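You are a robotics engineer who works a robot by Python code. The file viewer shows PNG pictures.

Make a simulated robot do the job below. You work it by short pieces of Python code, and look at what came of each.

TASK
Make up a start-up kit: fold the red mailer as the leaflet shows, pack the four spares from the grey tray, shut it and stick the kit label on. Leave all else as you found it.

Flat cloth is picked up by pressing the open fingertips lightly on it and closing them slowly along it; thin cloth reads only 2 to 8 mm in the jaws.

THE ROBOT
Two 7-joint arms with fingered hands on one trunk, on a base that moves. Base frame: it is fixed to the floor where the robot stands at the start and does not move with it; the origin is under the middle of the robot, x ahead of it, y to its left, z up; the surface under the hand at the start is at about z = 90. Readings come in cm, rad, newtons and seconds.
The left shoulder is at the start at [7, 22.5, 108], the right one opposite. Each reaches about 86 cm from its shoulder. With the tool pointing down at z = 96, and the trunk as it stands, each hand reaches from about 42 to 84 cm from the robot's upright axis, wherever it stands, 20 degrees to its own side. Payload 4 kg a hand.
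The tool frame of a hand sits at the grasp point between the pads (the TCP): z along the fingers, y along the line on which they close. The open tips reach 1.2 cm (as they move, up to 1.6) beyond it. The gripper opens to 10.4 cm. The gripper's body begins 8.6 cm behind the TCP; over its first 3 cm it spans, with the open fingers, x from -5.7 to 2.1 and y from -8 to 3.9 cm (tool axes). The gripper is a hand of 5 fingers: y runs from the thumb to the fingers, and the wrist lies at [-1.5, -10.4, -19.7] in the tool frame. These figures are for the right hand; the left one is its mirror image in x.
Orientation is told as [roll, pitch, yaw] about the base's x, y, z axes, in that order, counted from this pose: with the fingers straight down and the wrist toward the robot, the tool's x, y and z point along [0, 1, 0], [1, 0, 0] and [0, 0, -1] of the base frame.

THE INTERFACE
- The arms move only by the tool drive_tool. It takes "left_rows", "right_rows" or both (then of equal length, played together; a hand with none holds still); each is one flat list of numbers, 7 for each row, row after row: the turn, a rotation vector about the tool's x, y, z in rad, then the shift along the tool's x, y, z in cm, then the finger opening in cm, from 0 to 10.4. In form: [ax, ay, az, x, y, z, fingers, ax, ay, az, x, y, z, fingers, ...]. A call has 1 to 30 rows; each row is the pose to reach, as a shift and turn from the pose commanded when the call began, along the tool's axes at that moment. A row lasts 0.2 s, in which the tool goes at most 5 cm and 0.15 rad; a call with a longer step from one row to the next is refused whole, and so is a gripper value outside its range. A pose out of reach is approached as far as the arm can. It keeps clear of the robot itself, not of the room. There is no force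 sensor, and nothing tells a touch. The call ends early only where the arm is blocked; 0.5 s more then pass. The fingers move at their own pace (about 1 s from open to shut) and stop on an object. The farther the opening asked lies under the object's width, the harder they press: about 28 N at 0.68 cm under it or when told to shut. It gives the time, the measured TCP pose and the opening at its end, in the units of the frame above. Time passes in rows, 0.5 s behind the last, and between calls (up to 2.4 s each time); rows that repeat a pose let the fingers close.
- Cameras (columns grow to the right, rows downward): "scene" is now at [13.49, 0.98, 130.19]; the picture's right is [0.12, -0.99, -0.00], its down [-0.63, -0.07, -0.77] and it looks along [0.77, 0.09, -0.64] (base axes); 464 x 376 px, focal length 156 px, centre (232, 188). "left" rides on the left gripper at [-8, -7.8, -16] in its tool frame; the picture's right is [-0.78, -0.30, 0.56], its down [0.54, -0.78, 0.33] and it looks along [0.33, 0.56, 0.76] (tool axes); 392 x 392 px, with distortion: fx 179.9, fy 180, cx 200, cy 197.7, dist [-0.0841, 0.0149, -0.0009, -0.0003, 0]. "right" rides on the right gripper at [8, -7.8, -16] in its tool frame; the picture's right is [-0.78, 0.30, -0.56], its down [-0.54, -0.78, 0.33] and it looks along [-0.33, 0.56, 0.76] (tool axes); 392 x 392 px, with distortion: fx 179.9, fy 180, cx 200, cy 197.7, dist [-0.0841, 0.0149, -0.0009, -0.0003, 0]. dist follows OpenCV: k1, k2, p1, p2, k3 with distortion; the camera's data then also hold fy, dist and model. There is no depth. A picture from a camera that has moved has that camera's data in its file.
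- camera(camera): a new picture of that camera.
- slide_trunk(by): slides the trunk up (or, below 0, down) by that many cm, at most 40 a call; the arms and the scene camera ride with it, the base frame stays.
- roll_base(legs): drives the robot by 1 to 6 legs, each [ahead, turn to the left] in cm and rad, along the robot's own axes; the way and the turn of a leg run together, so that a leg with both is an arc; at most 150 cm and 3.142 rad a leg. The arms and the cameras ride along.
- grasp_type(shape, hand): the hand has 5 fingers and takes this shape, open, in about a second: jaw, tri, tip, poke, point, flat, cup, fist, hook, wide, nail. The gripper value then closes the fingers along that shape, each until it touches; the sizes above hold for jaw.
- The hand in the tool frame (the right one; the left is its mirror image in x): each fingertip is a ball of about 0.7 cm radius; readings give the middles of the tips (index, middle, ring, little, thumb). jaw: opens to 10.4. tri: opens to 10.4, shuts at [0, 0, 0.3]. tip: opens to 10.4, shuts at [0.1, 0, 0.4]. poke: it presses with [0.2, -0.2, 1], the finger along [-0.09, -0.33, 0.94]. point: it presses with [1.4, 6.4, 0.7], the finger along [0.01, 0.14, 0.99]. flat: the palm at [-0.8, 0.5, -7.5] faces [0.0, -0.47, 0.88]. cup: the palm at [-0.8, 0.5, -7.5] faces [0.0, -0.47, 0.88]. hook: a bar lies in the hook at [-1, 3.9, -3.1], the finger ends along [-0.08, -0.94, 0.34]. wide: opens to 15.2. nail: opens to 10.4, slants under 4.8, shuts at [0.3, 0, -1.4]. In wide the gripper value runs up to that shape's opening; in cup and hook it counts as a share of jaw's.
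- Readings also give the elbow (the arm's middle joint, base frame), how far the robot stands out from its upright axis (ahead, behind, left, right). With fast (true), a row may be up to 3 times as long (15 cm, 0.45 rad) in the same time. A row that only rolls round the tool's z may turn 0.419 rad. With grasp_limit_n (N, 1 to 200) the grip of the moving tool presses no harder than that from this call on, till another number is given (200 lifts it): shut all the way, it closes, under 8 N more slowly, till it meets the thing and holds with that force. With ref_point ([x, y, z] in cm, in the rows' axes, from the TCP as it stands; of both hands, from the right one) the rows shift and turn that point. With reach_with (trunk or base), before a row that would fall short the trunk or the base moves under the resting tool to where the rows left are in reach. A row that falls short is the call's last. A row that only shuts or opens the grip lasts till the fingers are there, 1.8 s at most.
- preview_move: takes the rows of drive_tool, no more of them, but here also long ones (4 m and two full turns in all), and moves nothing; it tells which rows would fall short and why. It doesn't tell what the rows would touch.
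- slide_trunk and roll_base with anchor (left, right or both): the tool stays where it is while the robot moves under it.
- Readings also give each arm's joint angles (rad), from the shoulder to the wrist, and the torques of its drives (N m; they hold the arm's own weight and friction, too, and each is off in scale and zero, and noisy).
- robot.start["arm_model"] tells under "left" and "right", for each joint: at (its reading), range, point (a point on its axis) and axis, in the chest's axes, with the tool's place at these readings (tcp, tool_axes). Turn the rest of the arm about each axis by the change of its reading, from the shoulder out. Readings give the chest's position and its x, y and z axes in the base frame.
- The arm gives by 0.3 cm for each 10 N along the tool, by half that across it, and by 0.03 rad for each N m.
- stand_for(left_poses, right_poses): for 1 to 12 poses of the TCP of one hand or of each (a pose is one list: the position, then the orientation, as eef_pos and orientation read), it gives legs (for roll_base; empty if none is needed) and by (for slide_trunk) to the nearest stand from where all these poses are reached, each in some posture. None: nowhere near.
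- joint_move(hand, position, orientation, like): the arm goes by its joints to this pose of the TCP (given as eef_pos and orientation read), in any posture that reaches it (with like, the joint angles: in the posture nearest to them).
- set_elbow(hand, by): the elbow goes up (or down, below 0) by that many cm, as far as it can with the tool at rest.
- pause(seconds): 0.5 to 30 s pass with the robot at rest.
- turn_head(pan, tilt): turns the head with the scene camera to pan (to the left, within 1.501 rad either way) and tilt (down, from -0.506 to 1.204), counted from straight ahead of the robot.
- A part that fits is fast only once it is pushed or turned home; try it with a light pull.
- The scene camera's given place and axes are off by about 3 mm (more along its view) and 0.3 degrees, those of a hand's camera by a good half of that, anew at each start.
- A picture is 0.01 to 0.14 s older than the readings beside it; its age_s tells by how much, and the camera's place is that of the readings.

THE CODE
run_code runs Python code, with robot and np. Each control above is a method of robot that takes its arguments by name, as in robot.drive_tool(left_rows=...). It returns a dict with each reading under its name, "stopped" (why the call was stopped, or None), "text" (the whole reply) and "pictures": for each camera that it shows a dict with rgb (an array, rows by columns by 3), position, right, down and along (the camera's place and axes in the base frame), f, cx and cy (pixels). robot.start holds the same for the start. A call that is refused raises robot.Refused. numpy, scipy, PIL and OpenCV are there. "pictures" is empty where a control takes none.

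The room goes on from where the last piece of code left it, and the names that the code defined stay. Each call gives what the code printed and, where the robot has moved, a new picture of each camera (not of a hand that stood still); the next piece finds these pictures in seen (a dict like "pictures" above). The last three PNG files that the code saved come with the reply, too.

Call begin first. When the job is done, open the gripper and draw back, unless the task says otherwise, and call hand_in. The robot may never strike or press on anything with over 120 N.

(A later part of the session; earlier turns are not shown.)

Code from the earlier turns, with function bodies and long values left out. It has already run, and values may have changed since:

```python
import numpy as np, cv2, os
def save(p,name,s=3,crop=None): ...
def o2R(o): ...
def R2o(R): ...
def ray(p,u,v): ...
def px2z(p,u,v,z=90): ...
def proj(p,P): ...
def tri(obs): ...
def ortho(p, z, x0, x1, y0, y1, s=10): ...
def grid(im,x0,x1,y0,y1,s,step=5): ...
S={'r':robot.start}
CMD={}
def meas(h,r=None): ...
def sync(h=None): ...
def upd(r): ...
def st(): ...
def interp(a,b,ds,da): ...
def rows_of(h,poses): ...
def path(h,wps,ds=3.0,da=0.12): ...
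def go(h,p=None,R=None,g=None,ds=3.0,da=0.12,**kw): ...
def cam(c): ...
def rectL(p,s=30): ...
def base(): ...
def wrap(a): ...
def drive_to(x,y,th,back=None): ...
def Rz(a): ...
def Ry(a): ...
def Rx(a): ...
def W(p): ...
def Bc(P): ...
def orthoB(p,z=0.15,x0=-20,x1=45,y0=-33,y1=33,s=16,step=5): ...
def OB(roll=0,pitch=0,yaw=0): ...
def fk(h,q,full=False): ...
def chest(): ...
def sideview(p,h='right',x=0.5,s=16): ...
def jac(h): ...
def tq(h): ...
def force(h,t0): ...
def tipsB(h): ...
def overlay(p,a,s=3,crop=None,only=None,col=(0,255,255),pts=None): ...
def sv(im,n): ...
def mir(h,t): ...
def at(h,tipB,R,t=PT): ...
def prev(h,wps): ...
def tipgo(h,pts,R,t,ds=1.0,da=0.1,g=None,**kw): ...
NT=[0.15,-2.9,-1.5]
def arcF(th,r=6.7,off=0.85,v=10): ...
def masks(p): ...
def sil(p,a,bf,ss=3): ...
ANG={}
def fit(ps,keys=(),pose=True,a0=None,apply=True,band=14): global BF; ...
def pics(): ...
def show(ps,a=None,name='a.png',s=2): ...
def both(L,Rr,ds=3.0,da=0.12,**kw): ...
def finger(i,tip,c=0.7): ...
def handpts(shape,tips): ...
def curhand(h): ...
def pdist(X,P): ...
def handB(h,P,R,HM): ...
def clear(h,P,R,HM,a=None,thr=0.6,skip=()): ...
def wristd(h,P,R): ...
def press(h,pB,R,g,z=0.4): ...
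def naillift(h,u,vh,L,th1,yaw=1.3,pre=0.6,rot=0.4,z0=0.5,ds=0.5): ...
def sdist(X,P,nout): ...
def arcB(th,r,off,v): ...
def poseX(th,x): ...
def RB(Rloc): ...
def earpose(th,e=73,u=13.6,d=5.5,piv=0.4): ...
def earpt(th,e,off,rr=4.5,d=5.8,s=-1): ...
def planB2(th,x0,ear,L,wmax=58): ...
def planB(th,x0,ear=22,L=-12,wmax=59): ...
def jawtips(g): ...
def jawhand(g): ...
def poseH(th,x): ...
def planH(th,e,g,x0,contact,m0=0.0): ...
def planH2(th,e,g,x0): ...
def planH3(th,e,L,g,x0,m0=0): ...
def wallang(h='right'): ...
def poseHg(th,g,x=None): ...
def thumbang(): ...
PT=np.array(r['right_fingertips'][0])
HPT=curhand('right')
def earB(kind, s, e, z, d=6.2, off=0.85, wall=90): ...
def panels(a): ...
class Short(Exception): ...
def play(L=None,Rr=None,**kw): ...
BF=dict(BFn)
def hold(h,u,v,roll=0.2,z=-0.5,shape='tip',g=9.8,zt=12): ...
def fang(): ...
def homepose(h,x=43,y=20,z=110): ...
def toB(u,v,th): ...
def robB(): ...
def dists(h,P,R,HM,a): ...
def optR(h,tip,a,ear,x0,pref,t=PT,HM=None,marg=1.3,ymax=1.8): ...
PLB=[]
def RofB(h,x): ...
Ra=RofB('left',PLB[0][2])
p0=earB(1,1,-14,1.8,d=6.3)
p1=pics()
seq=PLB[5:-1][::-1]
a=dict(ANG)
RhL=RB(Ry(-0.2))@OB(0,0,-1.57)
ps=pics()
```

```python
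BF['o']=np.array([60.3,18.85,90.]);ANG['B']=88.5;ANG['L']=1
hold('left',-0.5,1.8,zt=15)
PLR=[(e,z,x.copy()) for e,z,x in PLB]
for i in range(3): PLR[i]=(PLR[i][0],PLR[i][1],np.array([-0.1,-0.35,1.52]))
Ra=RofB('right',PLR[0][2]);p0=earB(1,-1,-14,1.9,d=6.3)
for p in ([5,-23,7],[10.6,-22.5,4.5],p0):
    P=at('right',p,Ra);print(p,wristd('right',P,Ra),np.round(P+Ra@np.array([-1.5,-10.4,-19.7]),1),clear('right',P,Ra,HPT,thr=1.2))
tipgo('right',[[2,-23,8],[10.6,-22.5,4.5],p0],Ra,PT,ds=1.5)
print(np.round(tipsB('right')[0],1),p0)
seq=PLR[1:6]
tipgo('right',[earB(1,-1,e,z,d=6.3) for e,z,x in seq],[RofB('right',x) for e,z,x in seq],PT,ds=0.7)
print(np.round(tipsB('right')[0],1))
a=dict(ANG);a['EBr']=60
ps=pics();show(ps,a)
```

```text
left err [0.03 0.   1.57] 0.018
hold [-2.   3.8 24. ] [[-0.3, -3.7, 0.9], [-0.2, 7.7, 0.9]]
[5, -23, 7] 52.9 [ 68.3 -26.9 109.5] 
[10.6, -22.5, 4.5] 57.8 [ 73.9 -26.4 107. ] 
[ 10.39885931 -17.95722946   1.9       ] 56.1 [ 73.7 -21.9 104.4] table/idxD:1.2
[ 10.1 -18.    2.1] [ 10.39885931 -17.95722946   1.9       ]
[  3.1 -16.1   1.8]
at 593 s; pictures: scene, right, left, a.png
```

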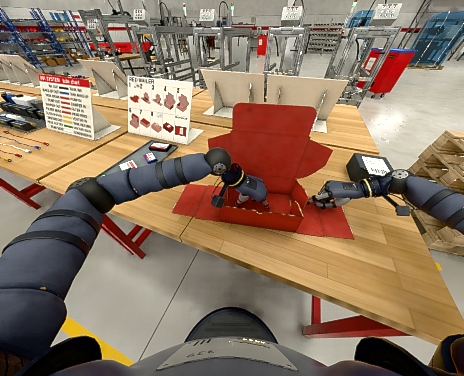

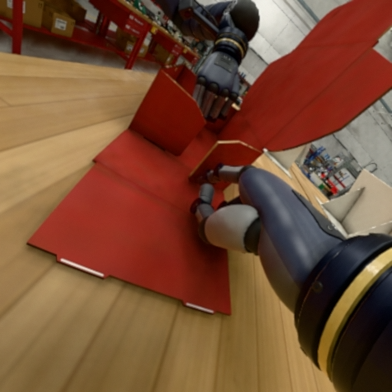

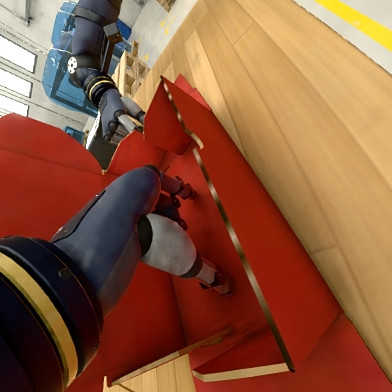

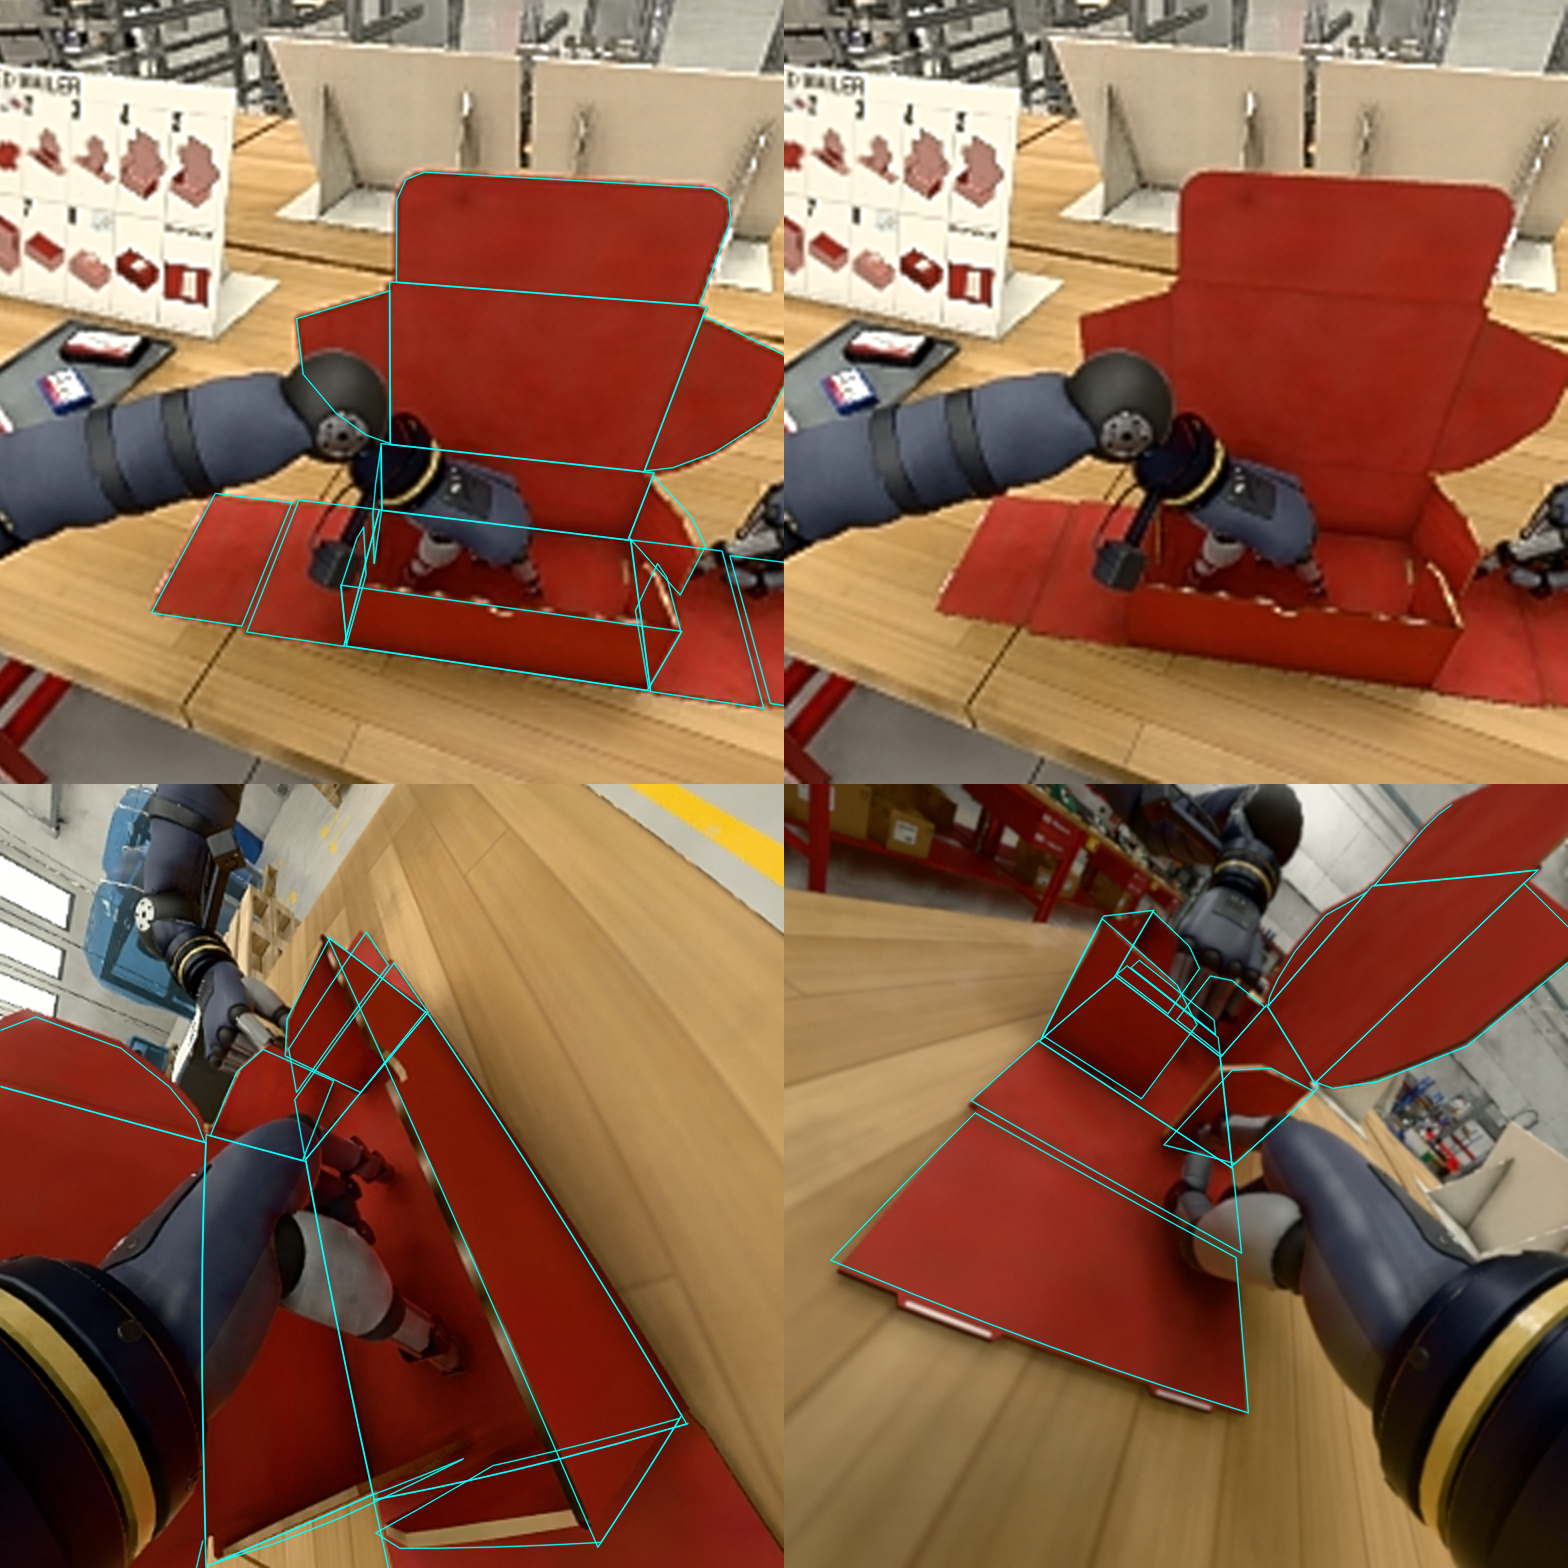

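```python
seq=PLR[6:-1]+[(136,1.35,PLR[-1][2])]
tipgo('right',[earB(1,-1,e,z,d=6.3) for e,z,x in seq],[RofB('right',x) for e,z,x in seq],PT,ds=0.7)
print(np.round(tipsB('right')[0],1))
seq=PLR[5:-1][::-1]
tipgo('right',[earB(1,-1,e,z+0.2,d=6.1) for e,z,x in seq]+[[2,-20,6]],[RofB('right',x) for e,z,x in seq]+[OB(0,-0.3,1.4)],PT,ds=1.2)
ANG['EBr']=92
ps=pics();show(ps)
```

```text
[ 3.1 -8.1  1.3]
at 602 s; pictures: scene, right, left, a.png
```

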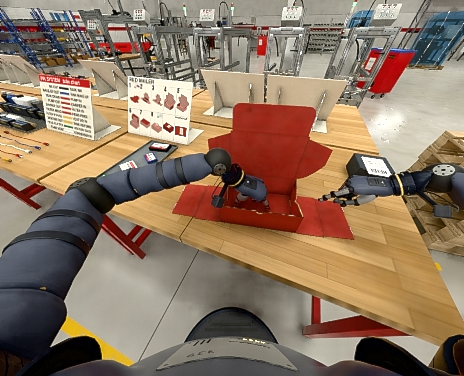

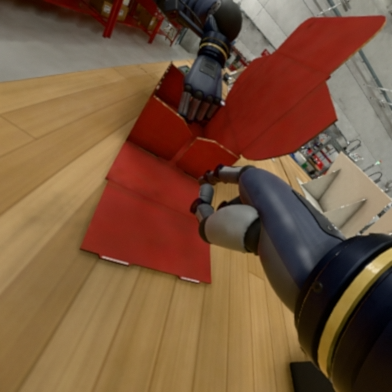

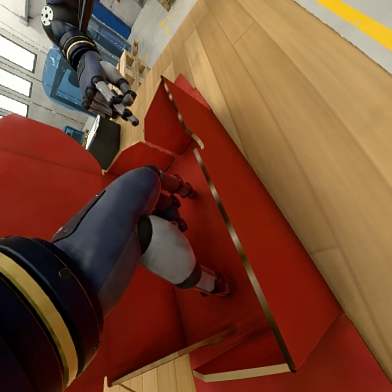

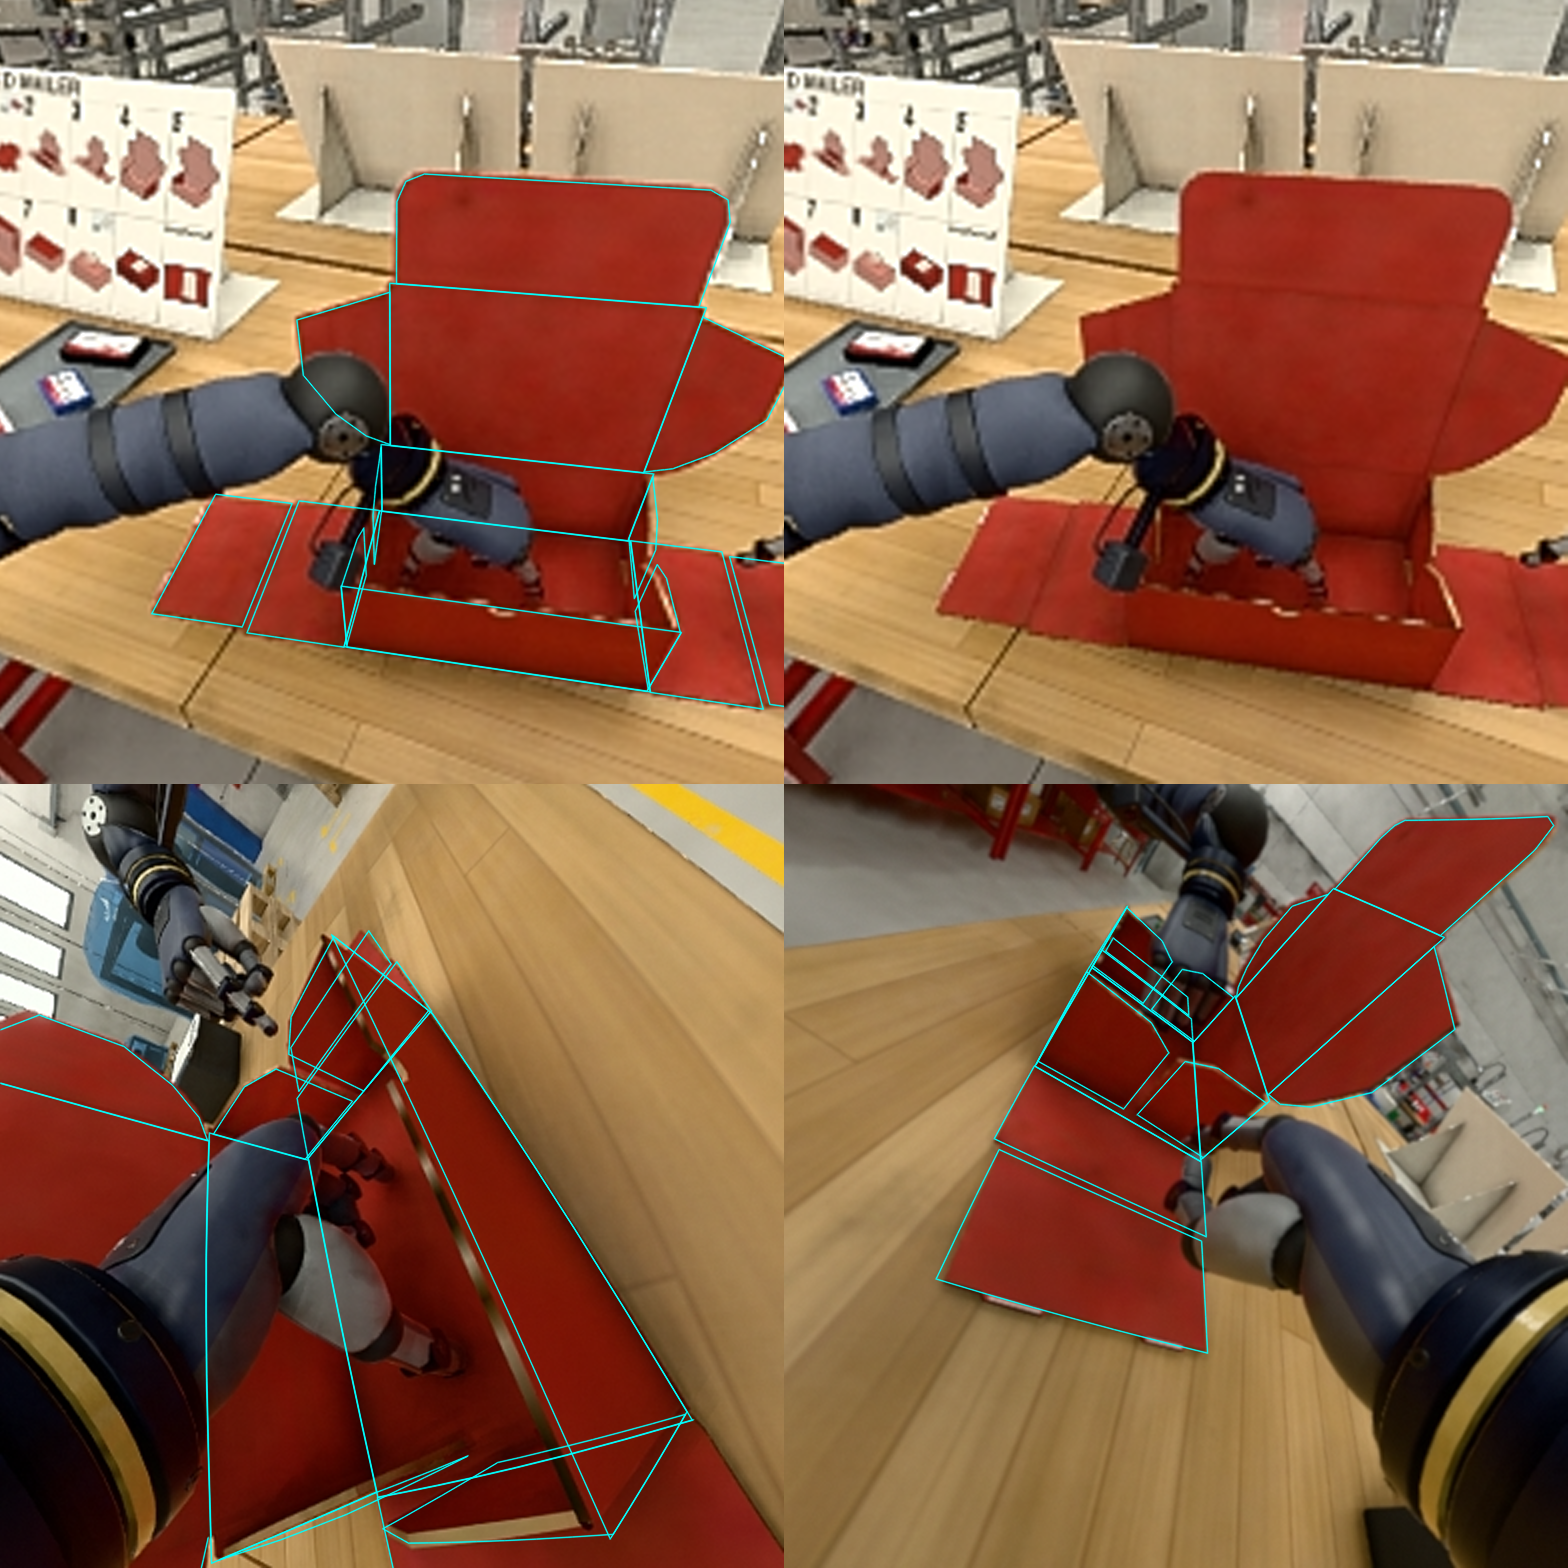

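```python
ANG.update({'EBr':97,'EFr':93,'EFl':93,'EBl':96,'F':91})
Ra=OB(0,-0.12,1.4)
go('right',at('right',[-1,-31.5,9],Ra,NT),Ra)
upd(robot.grasp_type(shape='nail',hand='right'));sync('right');go('right',g=4.5)
tipgo('right',[[-1,-31.5,3]],Ra,NT)
print(S['r']['right_fingertips'],NT,np.round(tipsB('right'),2))
p=cam('right');sv(overlay(p,ANG,4),'a.png')
HN=curhand('right')
def sidelift(h,u,L=17.2,pre=0.6,z0=0.5,yaw=1.4,th1=100):
    s=1 if h=='left' else -1;vh=12.3
    pts=[[u,s*(vh+L+1.6),z0],[u,s*(vh+L+0.75-pre),z0]];Rb=OB(0,-0.12,-s*yaw);Rs=[Rb]*2
    for th in [3,6,10,15]+list(np.arange(20,th1+0.1,5)):
        t=np.radians(th);b=np.radians(np.interp(th,[0,40,75,110],[0,16,3,3]));rr=L-pre-np.interp(th,[0,25,50,80,100],[0,0.45,0.6,2.0,2.6])
        pts.append([u,s*(vh+rr*np.cos(t)+0.75*np.cos(b)-0.6*np.sin(b)),0.1+rr*np.sin(t)+0.6*np.cos(b)+0.75*np.sin(b)]);Rs.append(RB(Rx(s*b))@Rb)
    return pts,Rs
pts,Rs=sidelift('right',-1)
for q,Rq in list(zip(pts,Rs))[::3]+[(pts[-1],Rs[-1])]:
    P=at('right',q,Rq,NT);print(np.round(q,1),wristd('right',P,Rq),clear('right',P,Rq,HN,thr=1.5,skip=('Sr','Ir','table')))
```

```text
[[0.08, 3.03, -1.36], [-0.86, -0.37, -4.73], [-2.49, -0.73, -5.71], [-3.71, -0.86, -6.28], [0.02, -2.96, -1.47]] [0.15, -2.9, -1.5] [[ -0.11 -25.61   3.63]
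 [  0.18 -29.5    6.57]
 [  1.71 -30.24   7.49]
 [  2.88 -30.64   8.04]
 [ -1.07 -31.5    3.03]]
[ -1.  -31.1   0.5] 42.6 
[ -1.  -29.4   2.5] 41.2 
[ -1.  -28.2   6.4] 39.8 
[ -1.  -26.1  10.1] 38.7 
[ -1.  -23.2  13.1] 38.6 
[ -1.  -19.4  14.7] 38.4 
[ -1.  -15.6  15.1] 38.0 
[ -1.  -11.8  14.8] 37.6 
[ -1.  -10.6  14.5] 37.5
at 610 s; pictures: scene, right, a.png
```

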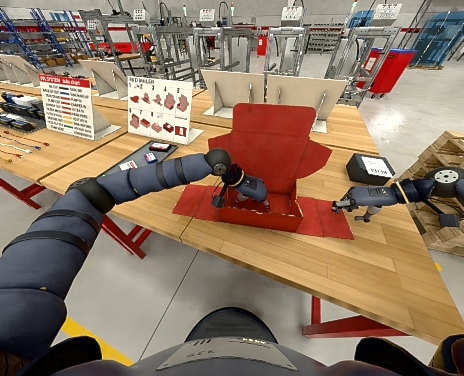

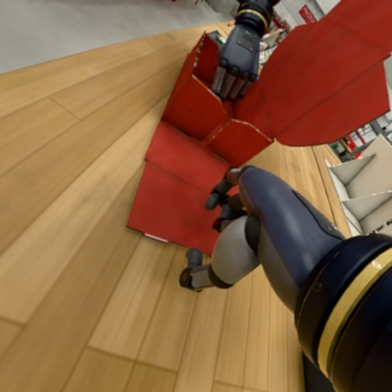

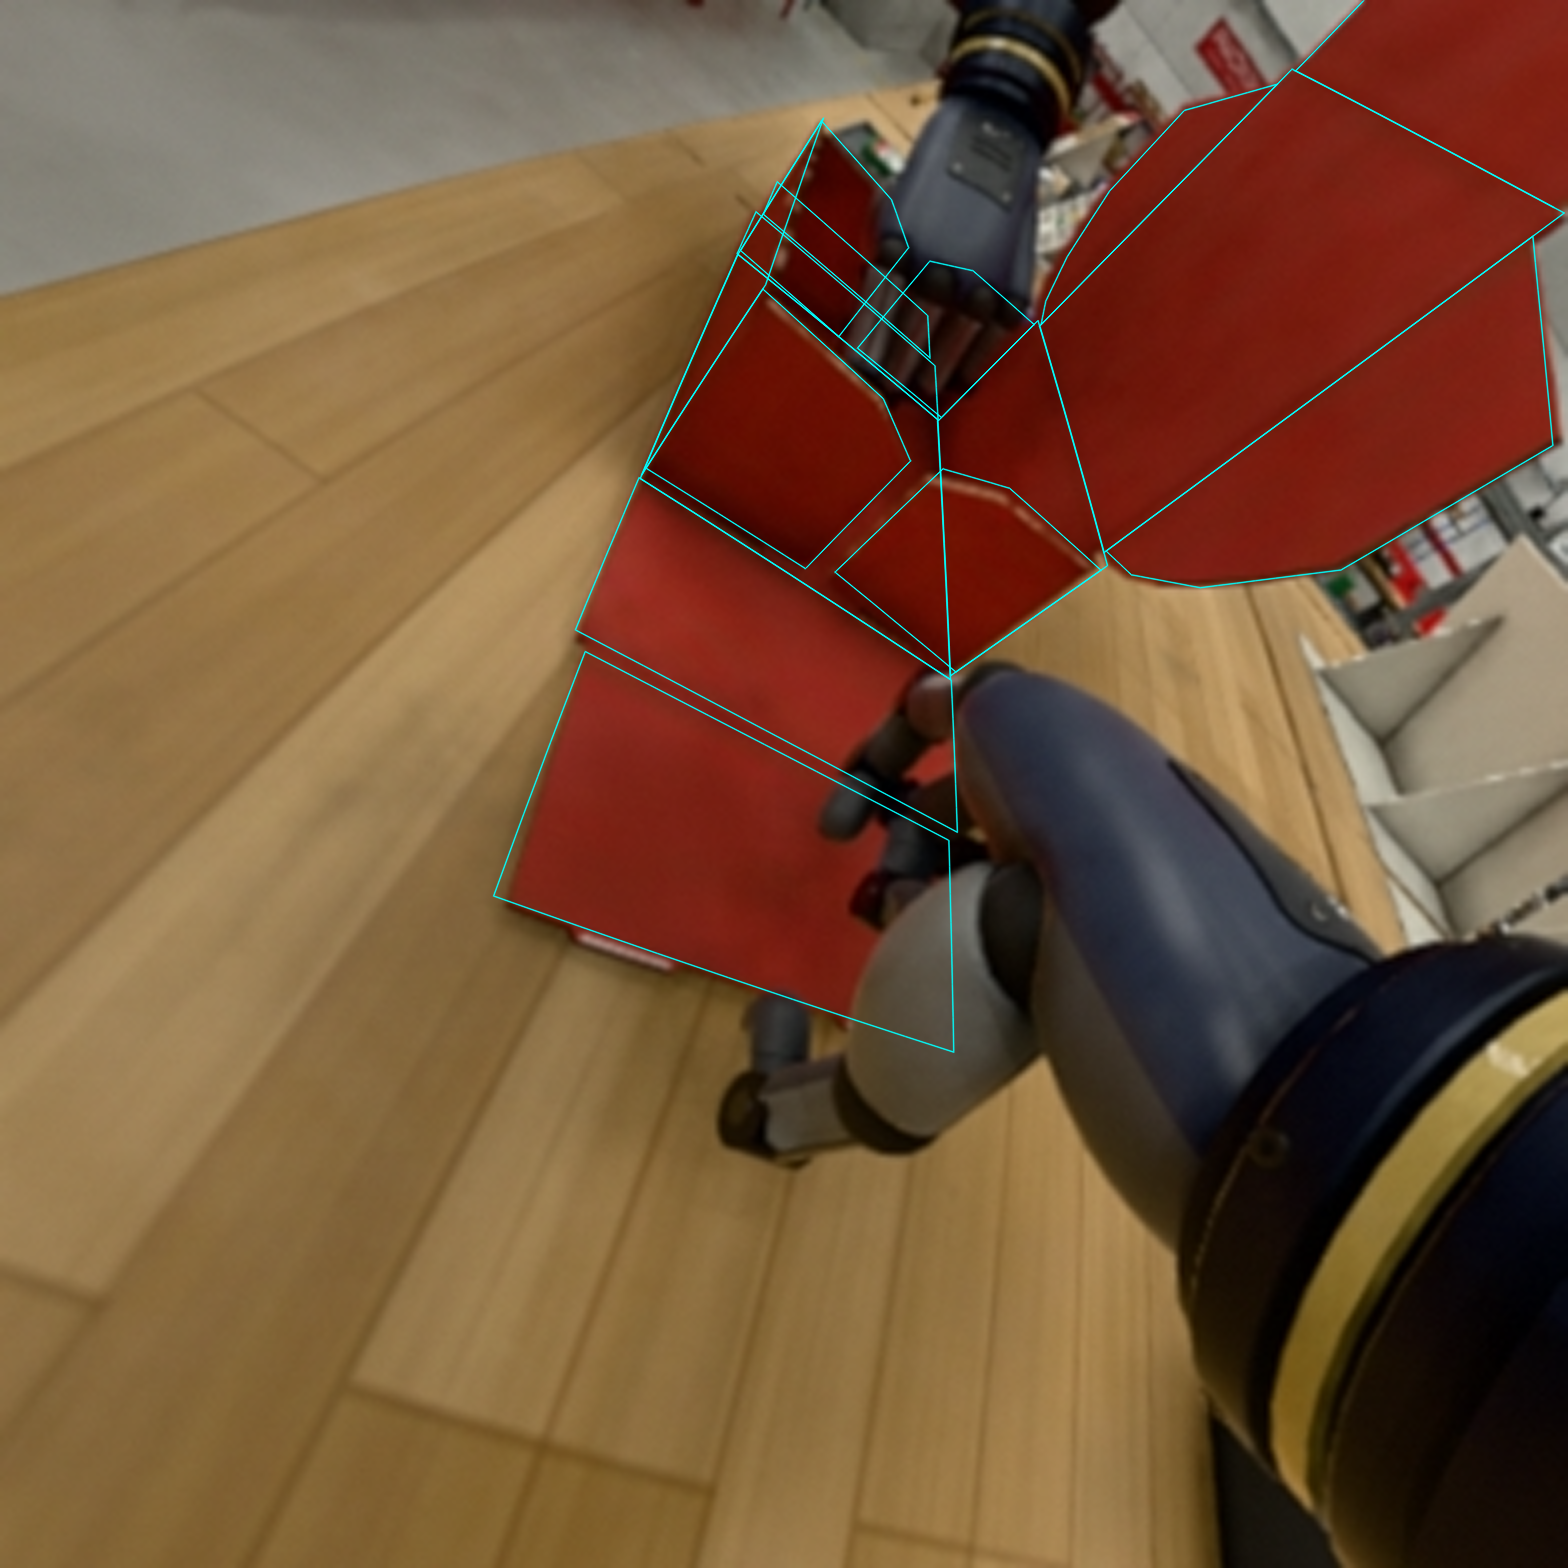

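```python
tipgo('right',[[-1,-31.1,1.5],pts[0]],Rs[0],NT,ds=0.6)
print(np.round(tipsB('right')[4],2))
n=12
Q=path('right',[(at('right',q,Rq,NT),Rq,None) for q,Rq in zip(pts[1:n],Rs[1:n])],0.62,0.1);print(len(Q))
play(None,Q)
print(np.round(tipsB('right')[4],2),np.round(pts[n-1],2))
a=dict(ANG);a['Sr']=35;a['Ir']=22
ps=pics();show(ps,a)
```

```text
[ -0.97 -31.3    0.86]
30
[ -0.92 -24.45  12.21] [ -1.   -24.22  12.2 ]
at 620 s; pictures: scene, right, a.png
```

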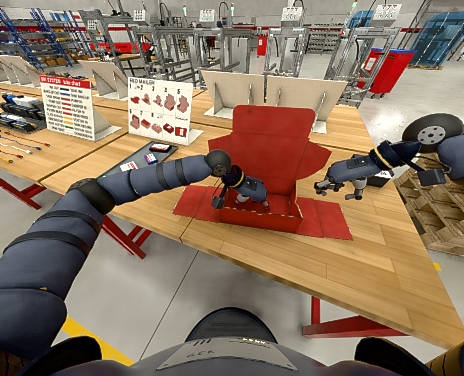

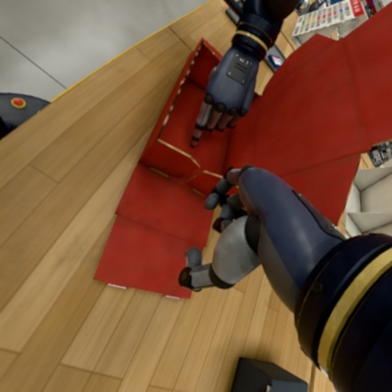

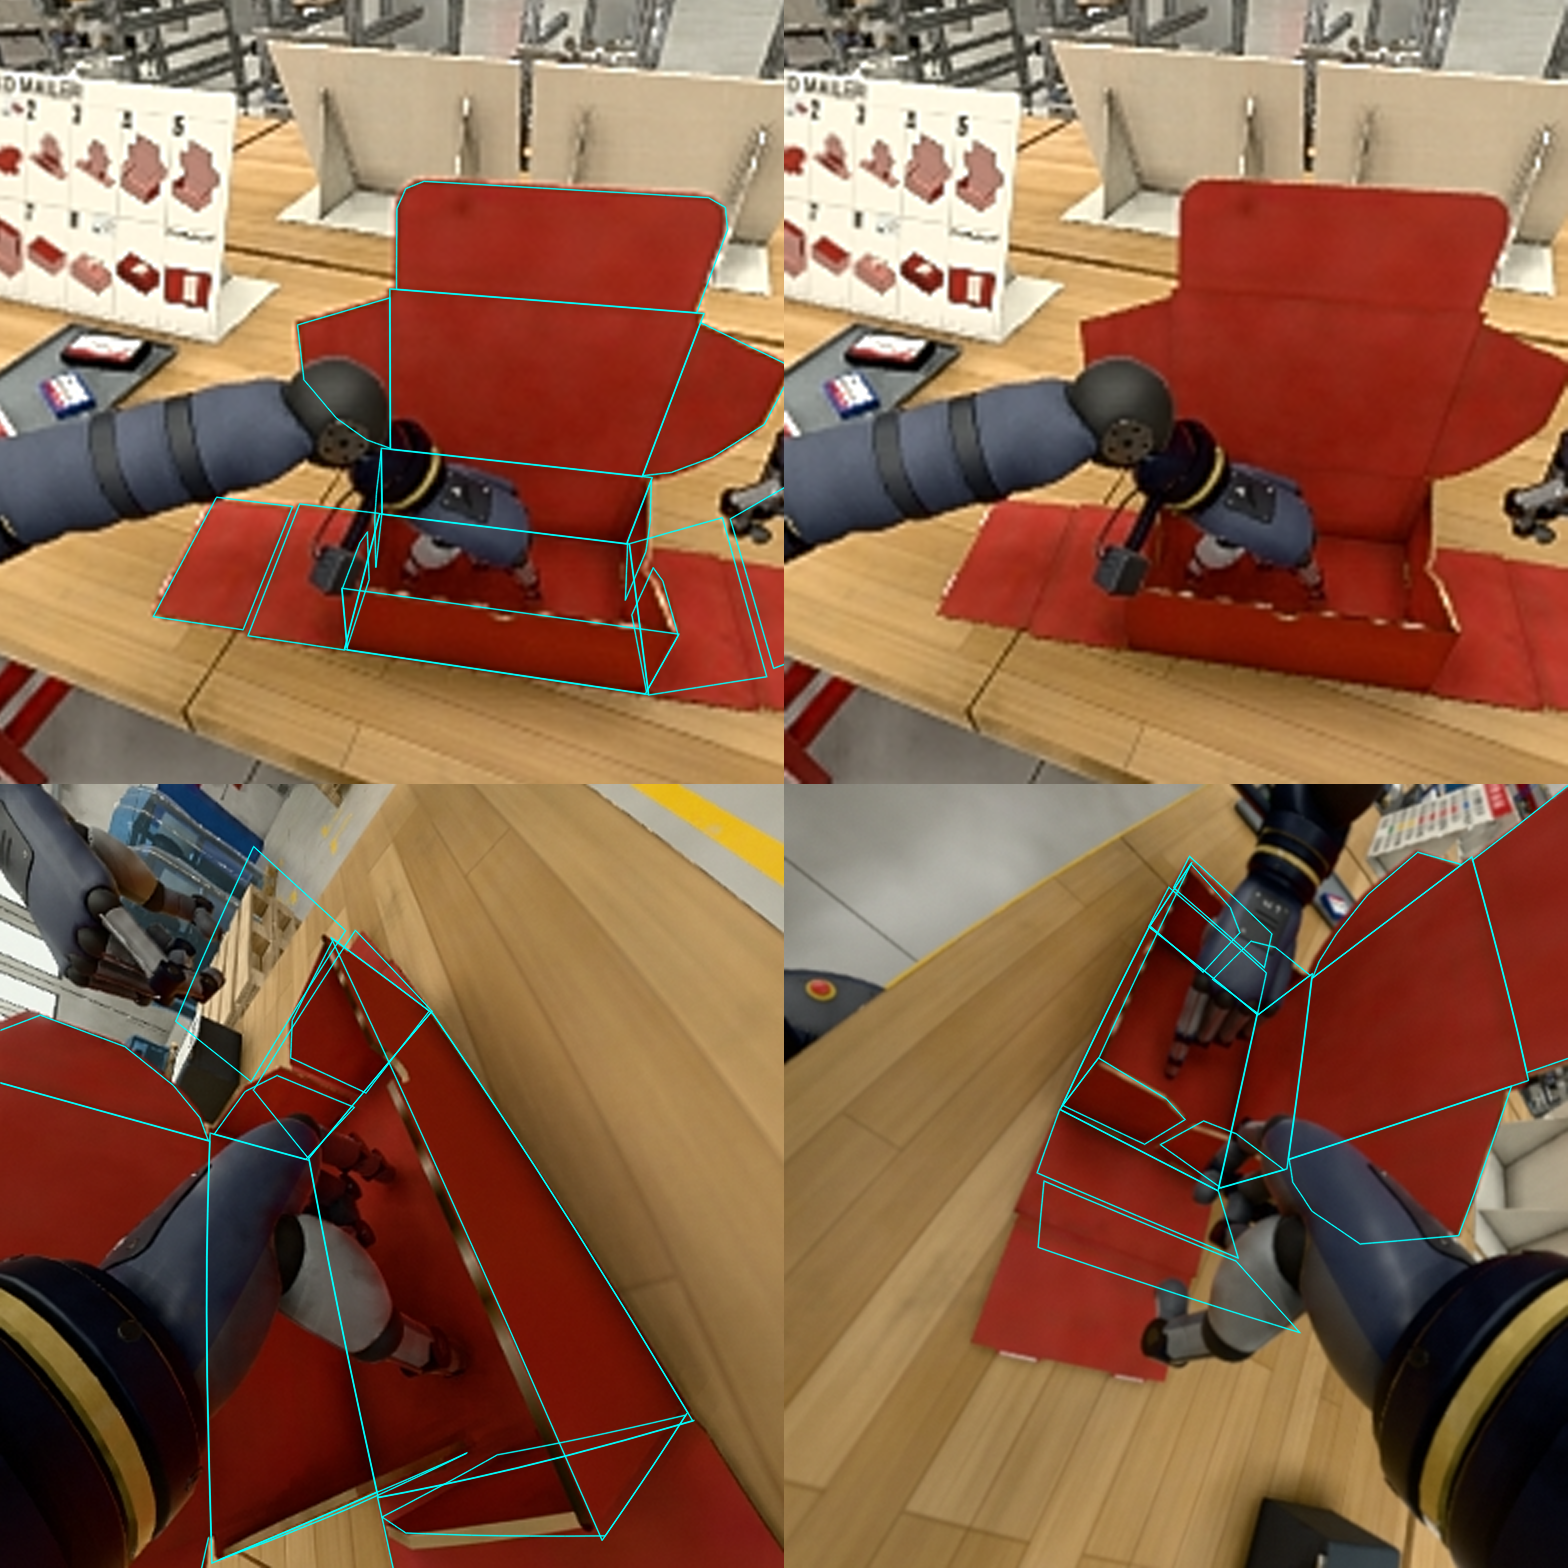

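```python
tipgo('right',[[-1,-31.3,6],[-1,-31.1,1.5]],Rs[0],NT,ds=2)
t0=tq('right')
tipgo('right',[pts[0]],Rs[0],NT,ds=0.6)
ims=[]
for v in (-31.1,-30.4,-30.0,-29.6,-29.2):
    tipgo('right',[[-1,v,0.5]],Rs[0],NT,ds=0.5)
    print(v,np.round(tipsB('right')[4],2),S['r']['right_fingertips'][4],np.round(force('right',t0),1),np.round(tipsB('left')[[0,4]],2).tolist())
    if v in(-30.0,-29.2): ims.append(overlay(cam('right'),ANG,8,(120,200,230,310),only=['Ir']))
sv(np.hstack(ims),'a.png')
```

```text
-31.1 [ -1.06 -31.08   0.68] [0.06, -2.95, -1.47] [0.3 1.9 3.7] [[-0.39, -3.6, 0.78], [-0.47, 7.38, 0.86]]
-30.4 [ -1.04 -30.81   0.89] [-0.02, -3.14, -1.56] [ 0.2 -2.6  6.6] [[-0.39, -3.46, 0.9], [-0.48, 7.38, 0.86]]
-30.0 [ -1.15 -30.57   0.78] [0.14, -3.17, -1.5] [ 1.1 -3.1  5.1] [[-0.42, -3.63, 0.81], [-0.48, 7.39, 0.86]]
-29.6 [ -1.07 -30.38   0.77] [0.14, -3.17, -1.5] [ 1.1 -9.9  6.9] [[-0.52, -3.61, 0.85], [-0.51, 7.47, 0.96]]
right err [-0.06 -0.91  0.26] 0.013
-29.2 [ -1.09 -30.36   0.77] [0.14, -3.17, -1.5] [  2.1 -15.7   7.1] [[-0.51, -3.63, 0.85], [-0.5, 7.45, 0.96]]
at 630 s; pictures: scene, right, a.png
```

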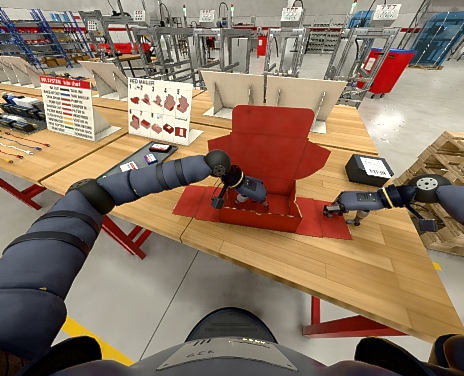

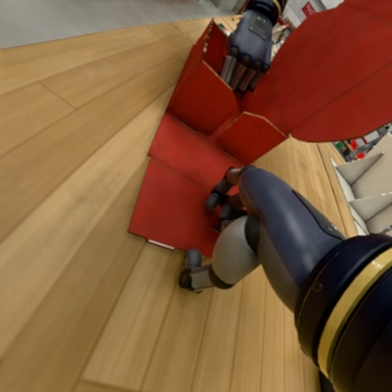

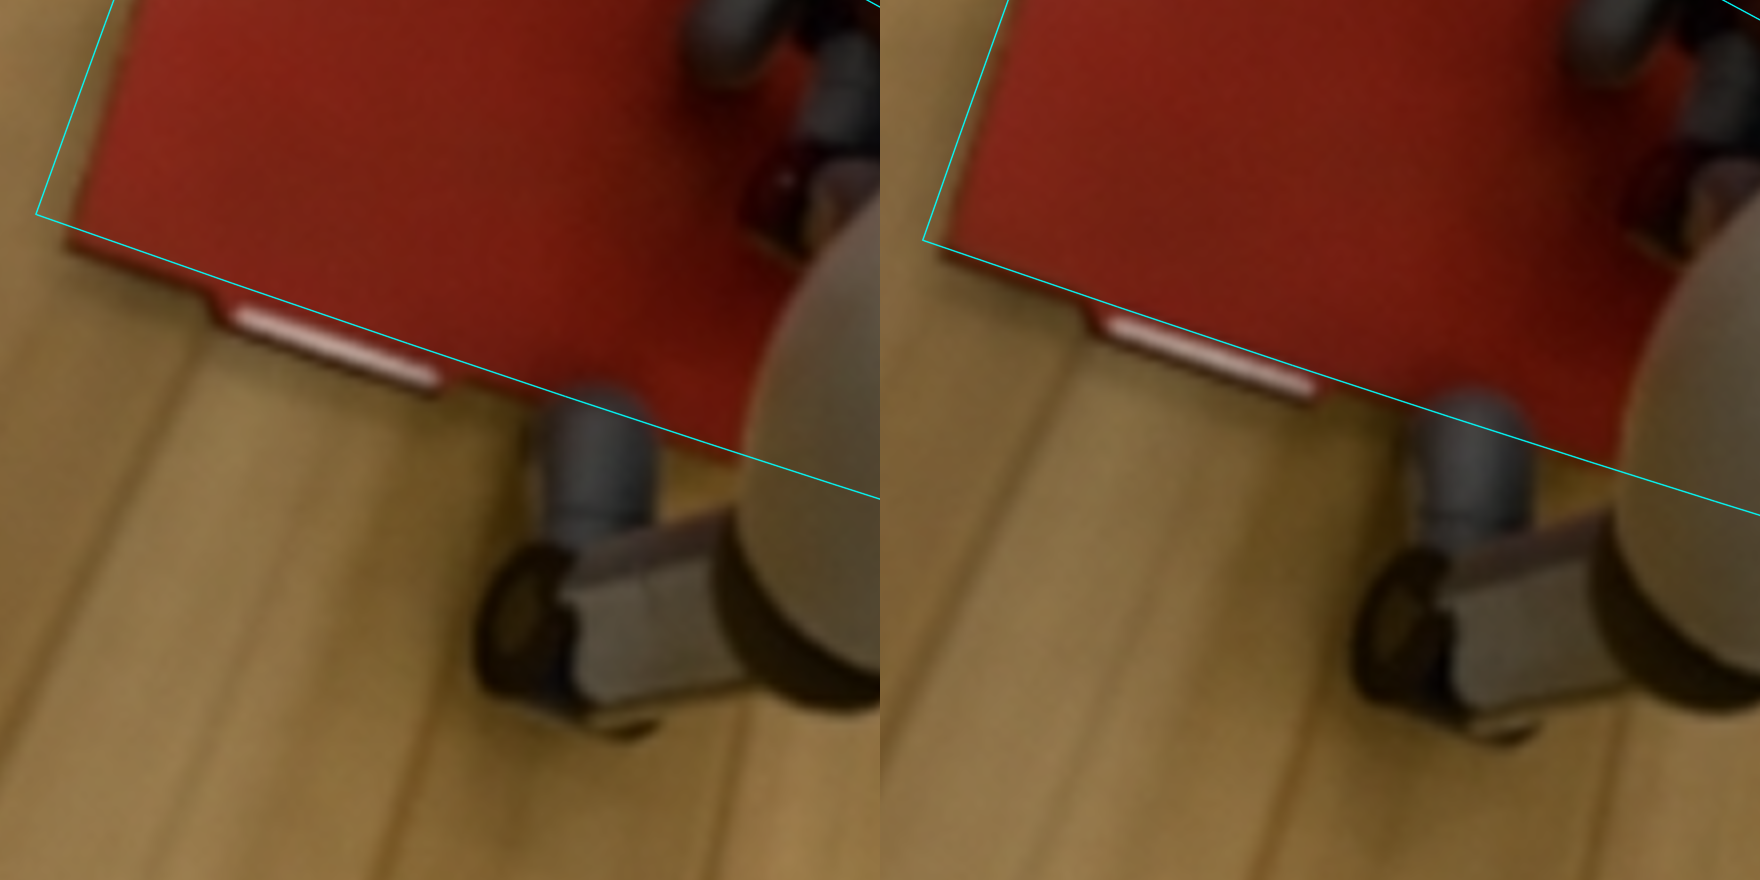

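```python
def innerlift(h,u,L=8.6,vh=21.0,pre=0.9,z0=0.5,yaw=1.4,th1=60):
    s=1 if h=='left' else -1
    pts=[[u,s*(vh+L+1.6),z0],[u,s*(vh+L+0.8-pre),z0]];Rb=OB(0,-0.12,-s*yaw);Rs=[Rb]*2
    for th in list(np.arange(4,th1+0.1,4)):
        t=np.radians(th);b=np.radians(np.interp(th,[0,45,75,110],[0,20,10,5]));rr=L-pre-np.interp(th,[0,55,80,110],[0,0,0.9,1.4])
        zc=np.interp(th,[0,16],[0.3,0.6])
        pts.append([u,s*(vh+rr*np.cos(t)+0.8*np.cos(b)-zc*np.sin(b)),0.2+rr*np.sin(t)+zc*np.cos(b)+0.8*np.sin(b)]);Rs.append(RB(Rx(s*b))@Rb)
    return pts,Rs
pts,Rs=innerlift('right',-1,th1=100)
n=2+12
Q=path('right',[(at('right',q,Rq,NT),Rq,None) for q,Rq in zip(pts[1:n],Rs[1:n])],0.45,0.1);print(len(Q))
play(None,Q)
print(np.round(tipsB('right')[4],2),np.round(pts[n-1],2))
a=dict(ANG);a['Sr']=0;a['Ir']=48
ps=pics();show(ps,a)
```

```text
25
right err [ 0.01 -0.6   0.38] 0.01
[ -0.95 -27.33   7.16] [ -1.   -26.71   6.75]
at 638 s; pictures: scene, right, a.png
```

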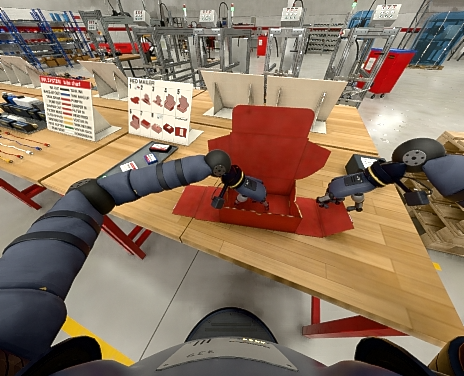

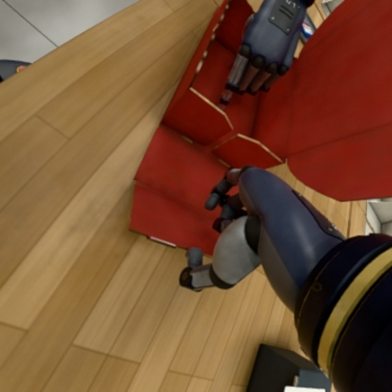

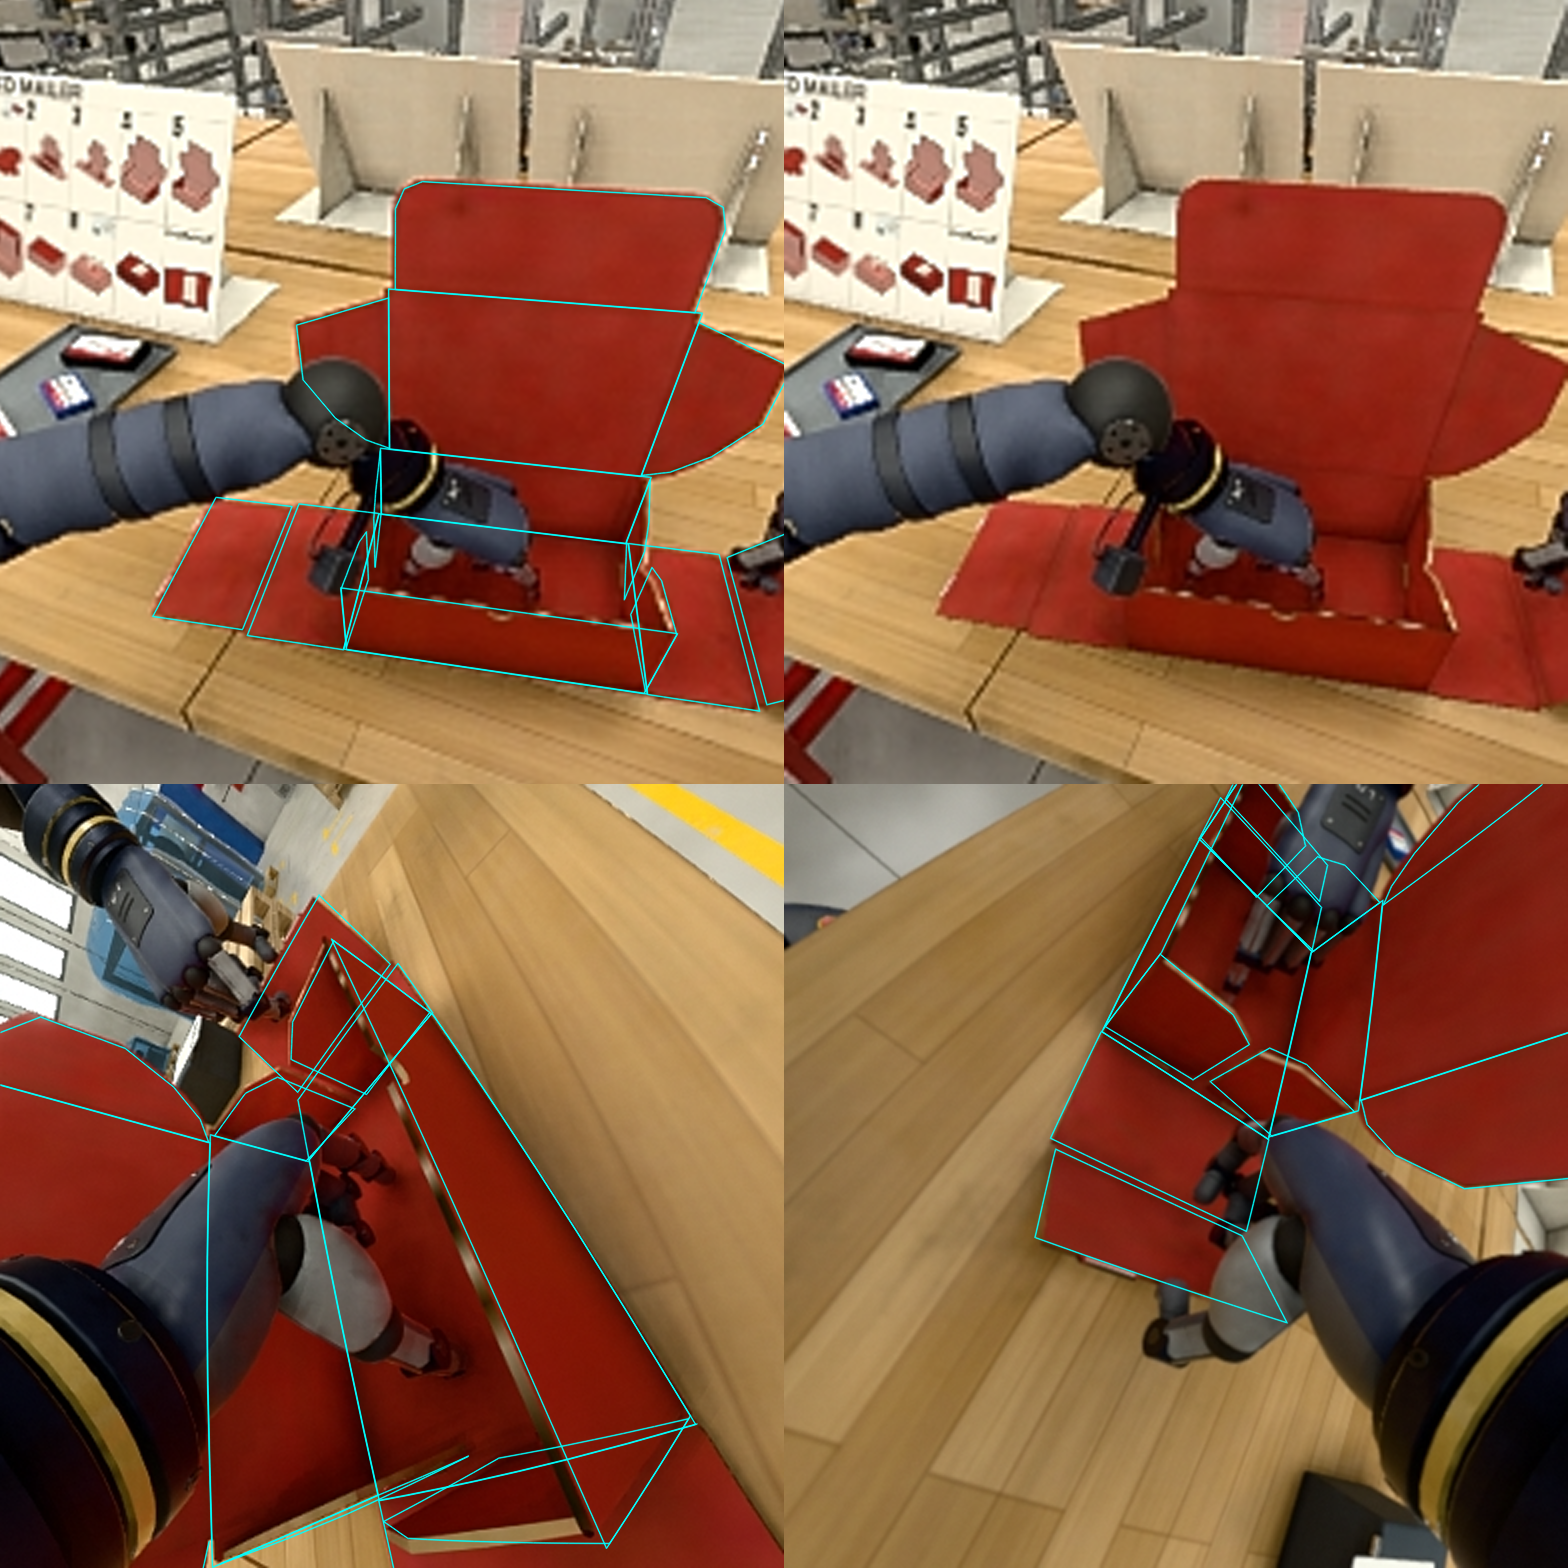

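```python
def innerlift(h,u,L=8.6,vh=21.0,pre=0.9,z0=0.5,yaw=1.4,th1=116):
    s=1 if h=='left' else -1
    pts=[[u,s*(vh+L+1.6),z0],[u,s*(vh+L+0.8-pre),z0]];Rb=OB(0,-0.12,-s*yaw);Rs=[Rb]*2;ths=[0,0]
    for th in list(np.arange(4,th1+0.1,4)):
        t=np.radians(th);b=np.radians(np.interp(th,[0,45,116],[0,20,46]));rr=L-pre
        zc=np.interp(th,[0,16],[0.3,0.6]);dz=np.interp(th,[0,48,116],[0,0,0.3])
        pts.append([u,s*(vh+rr*np.cos(t)+0.8*np.cos(b)-zc*np.sin(b)),0.2+dz+rr*np.sin(t)+zc*np.cos(b)+0.8*np.sin(b)]);Rs.append(RB(Rx(s*b))@Rb);ths.append(th)
    return pts,Rs,ths
pts,Rs,ths=innerlift('right',-1)
for q,Rq,th in list(zip(pts,Rs,ths))[14::4]:
    a=dict(ANG);a['Ir']=th
    P=at('right',q,Rq,NT);print(th,np.round(q,1),wristd('right',P,Rq),clear('right',P,Rq,HN,a,thr=1.5))
prev('right',[(at('right',q,Rq,NT),Rq) for q,Rq in zip(pts[14::4],Rs[14::4])])
```

```text
52.0 [ -1.  -26.2   7.1] 37.8 Ir/thD:-0.6 Ir/thM:1.4
68.0 [ -1.  -24.3   8.3] 37.2 Ir/thD:-0.5 Ir/thM:1.4
84.0 [ -1.  -22.1   9. ] 37.0 Ir/thD:-0.5 EFr/idxP:0.6 EFr/idxM:0.6 EBr/idxP:1 EBr/idxM:1
100.0 [ -1.  -19.9   9. ] 37.1 Ir/thD:-0.4 EFr/idxM:-0.3 EBr/idxP:-0.3 EBr/idxM:-0.3 EFr/idxP:-0.1 EFr/idxD:1 EBr/midP:1.2
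116.0 [ -1.  -17.7   8.4] 37.6 EBr/midP:-0.8 EBr/ringP:-0.5 EBr/idxM:-0.3 Ir/thD:-0.2 EFr/idxD:-0.1 EFr/idxM:-0.1 EBr/idxD:-0.1
every row is in reach
right fingertips at the last pose, as now bent (base frame): [[60.0, 5.5, 94.7], [60.4, 4.9, 99.5], [61.9, 5.0, 100.5], [63.1, 5.2, 101.2], [59.0, 1.0, 98.5]]
at 640 s; pictures: scene
```

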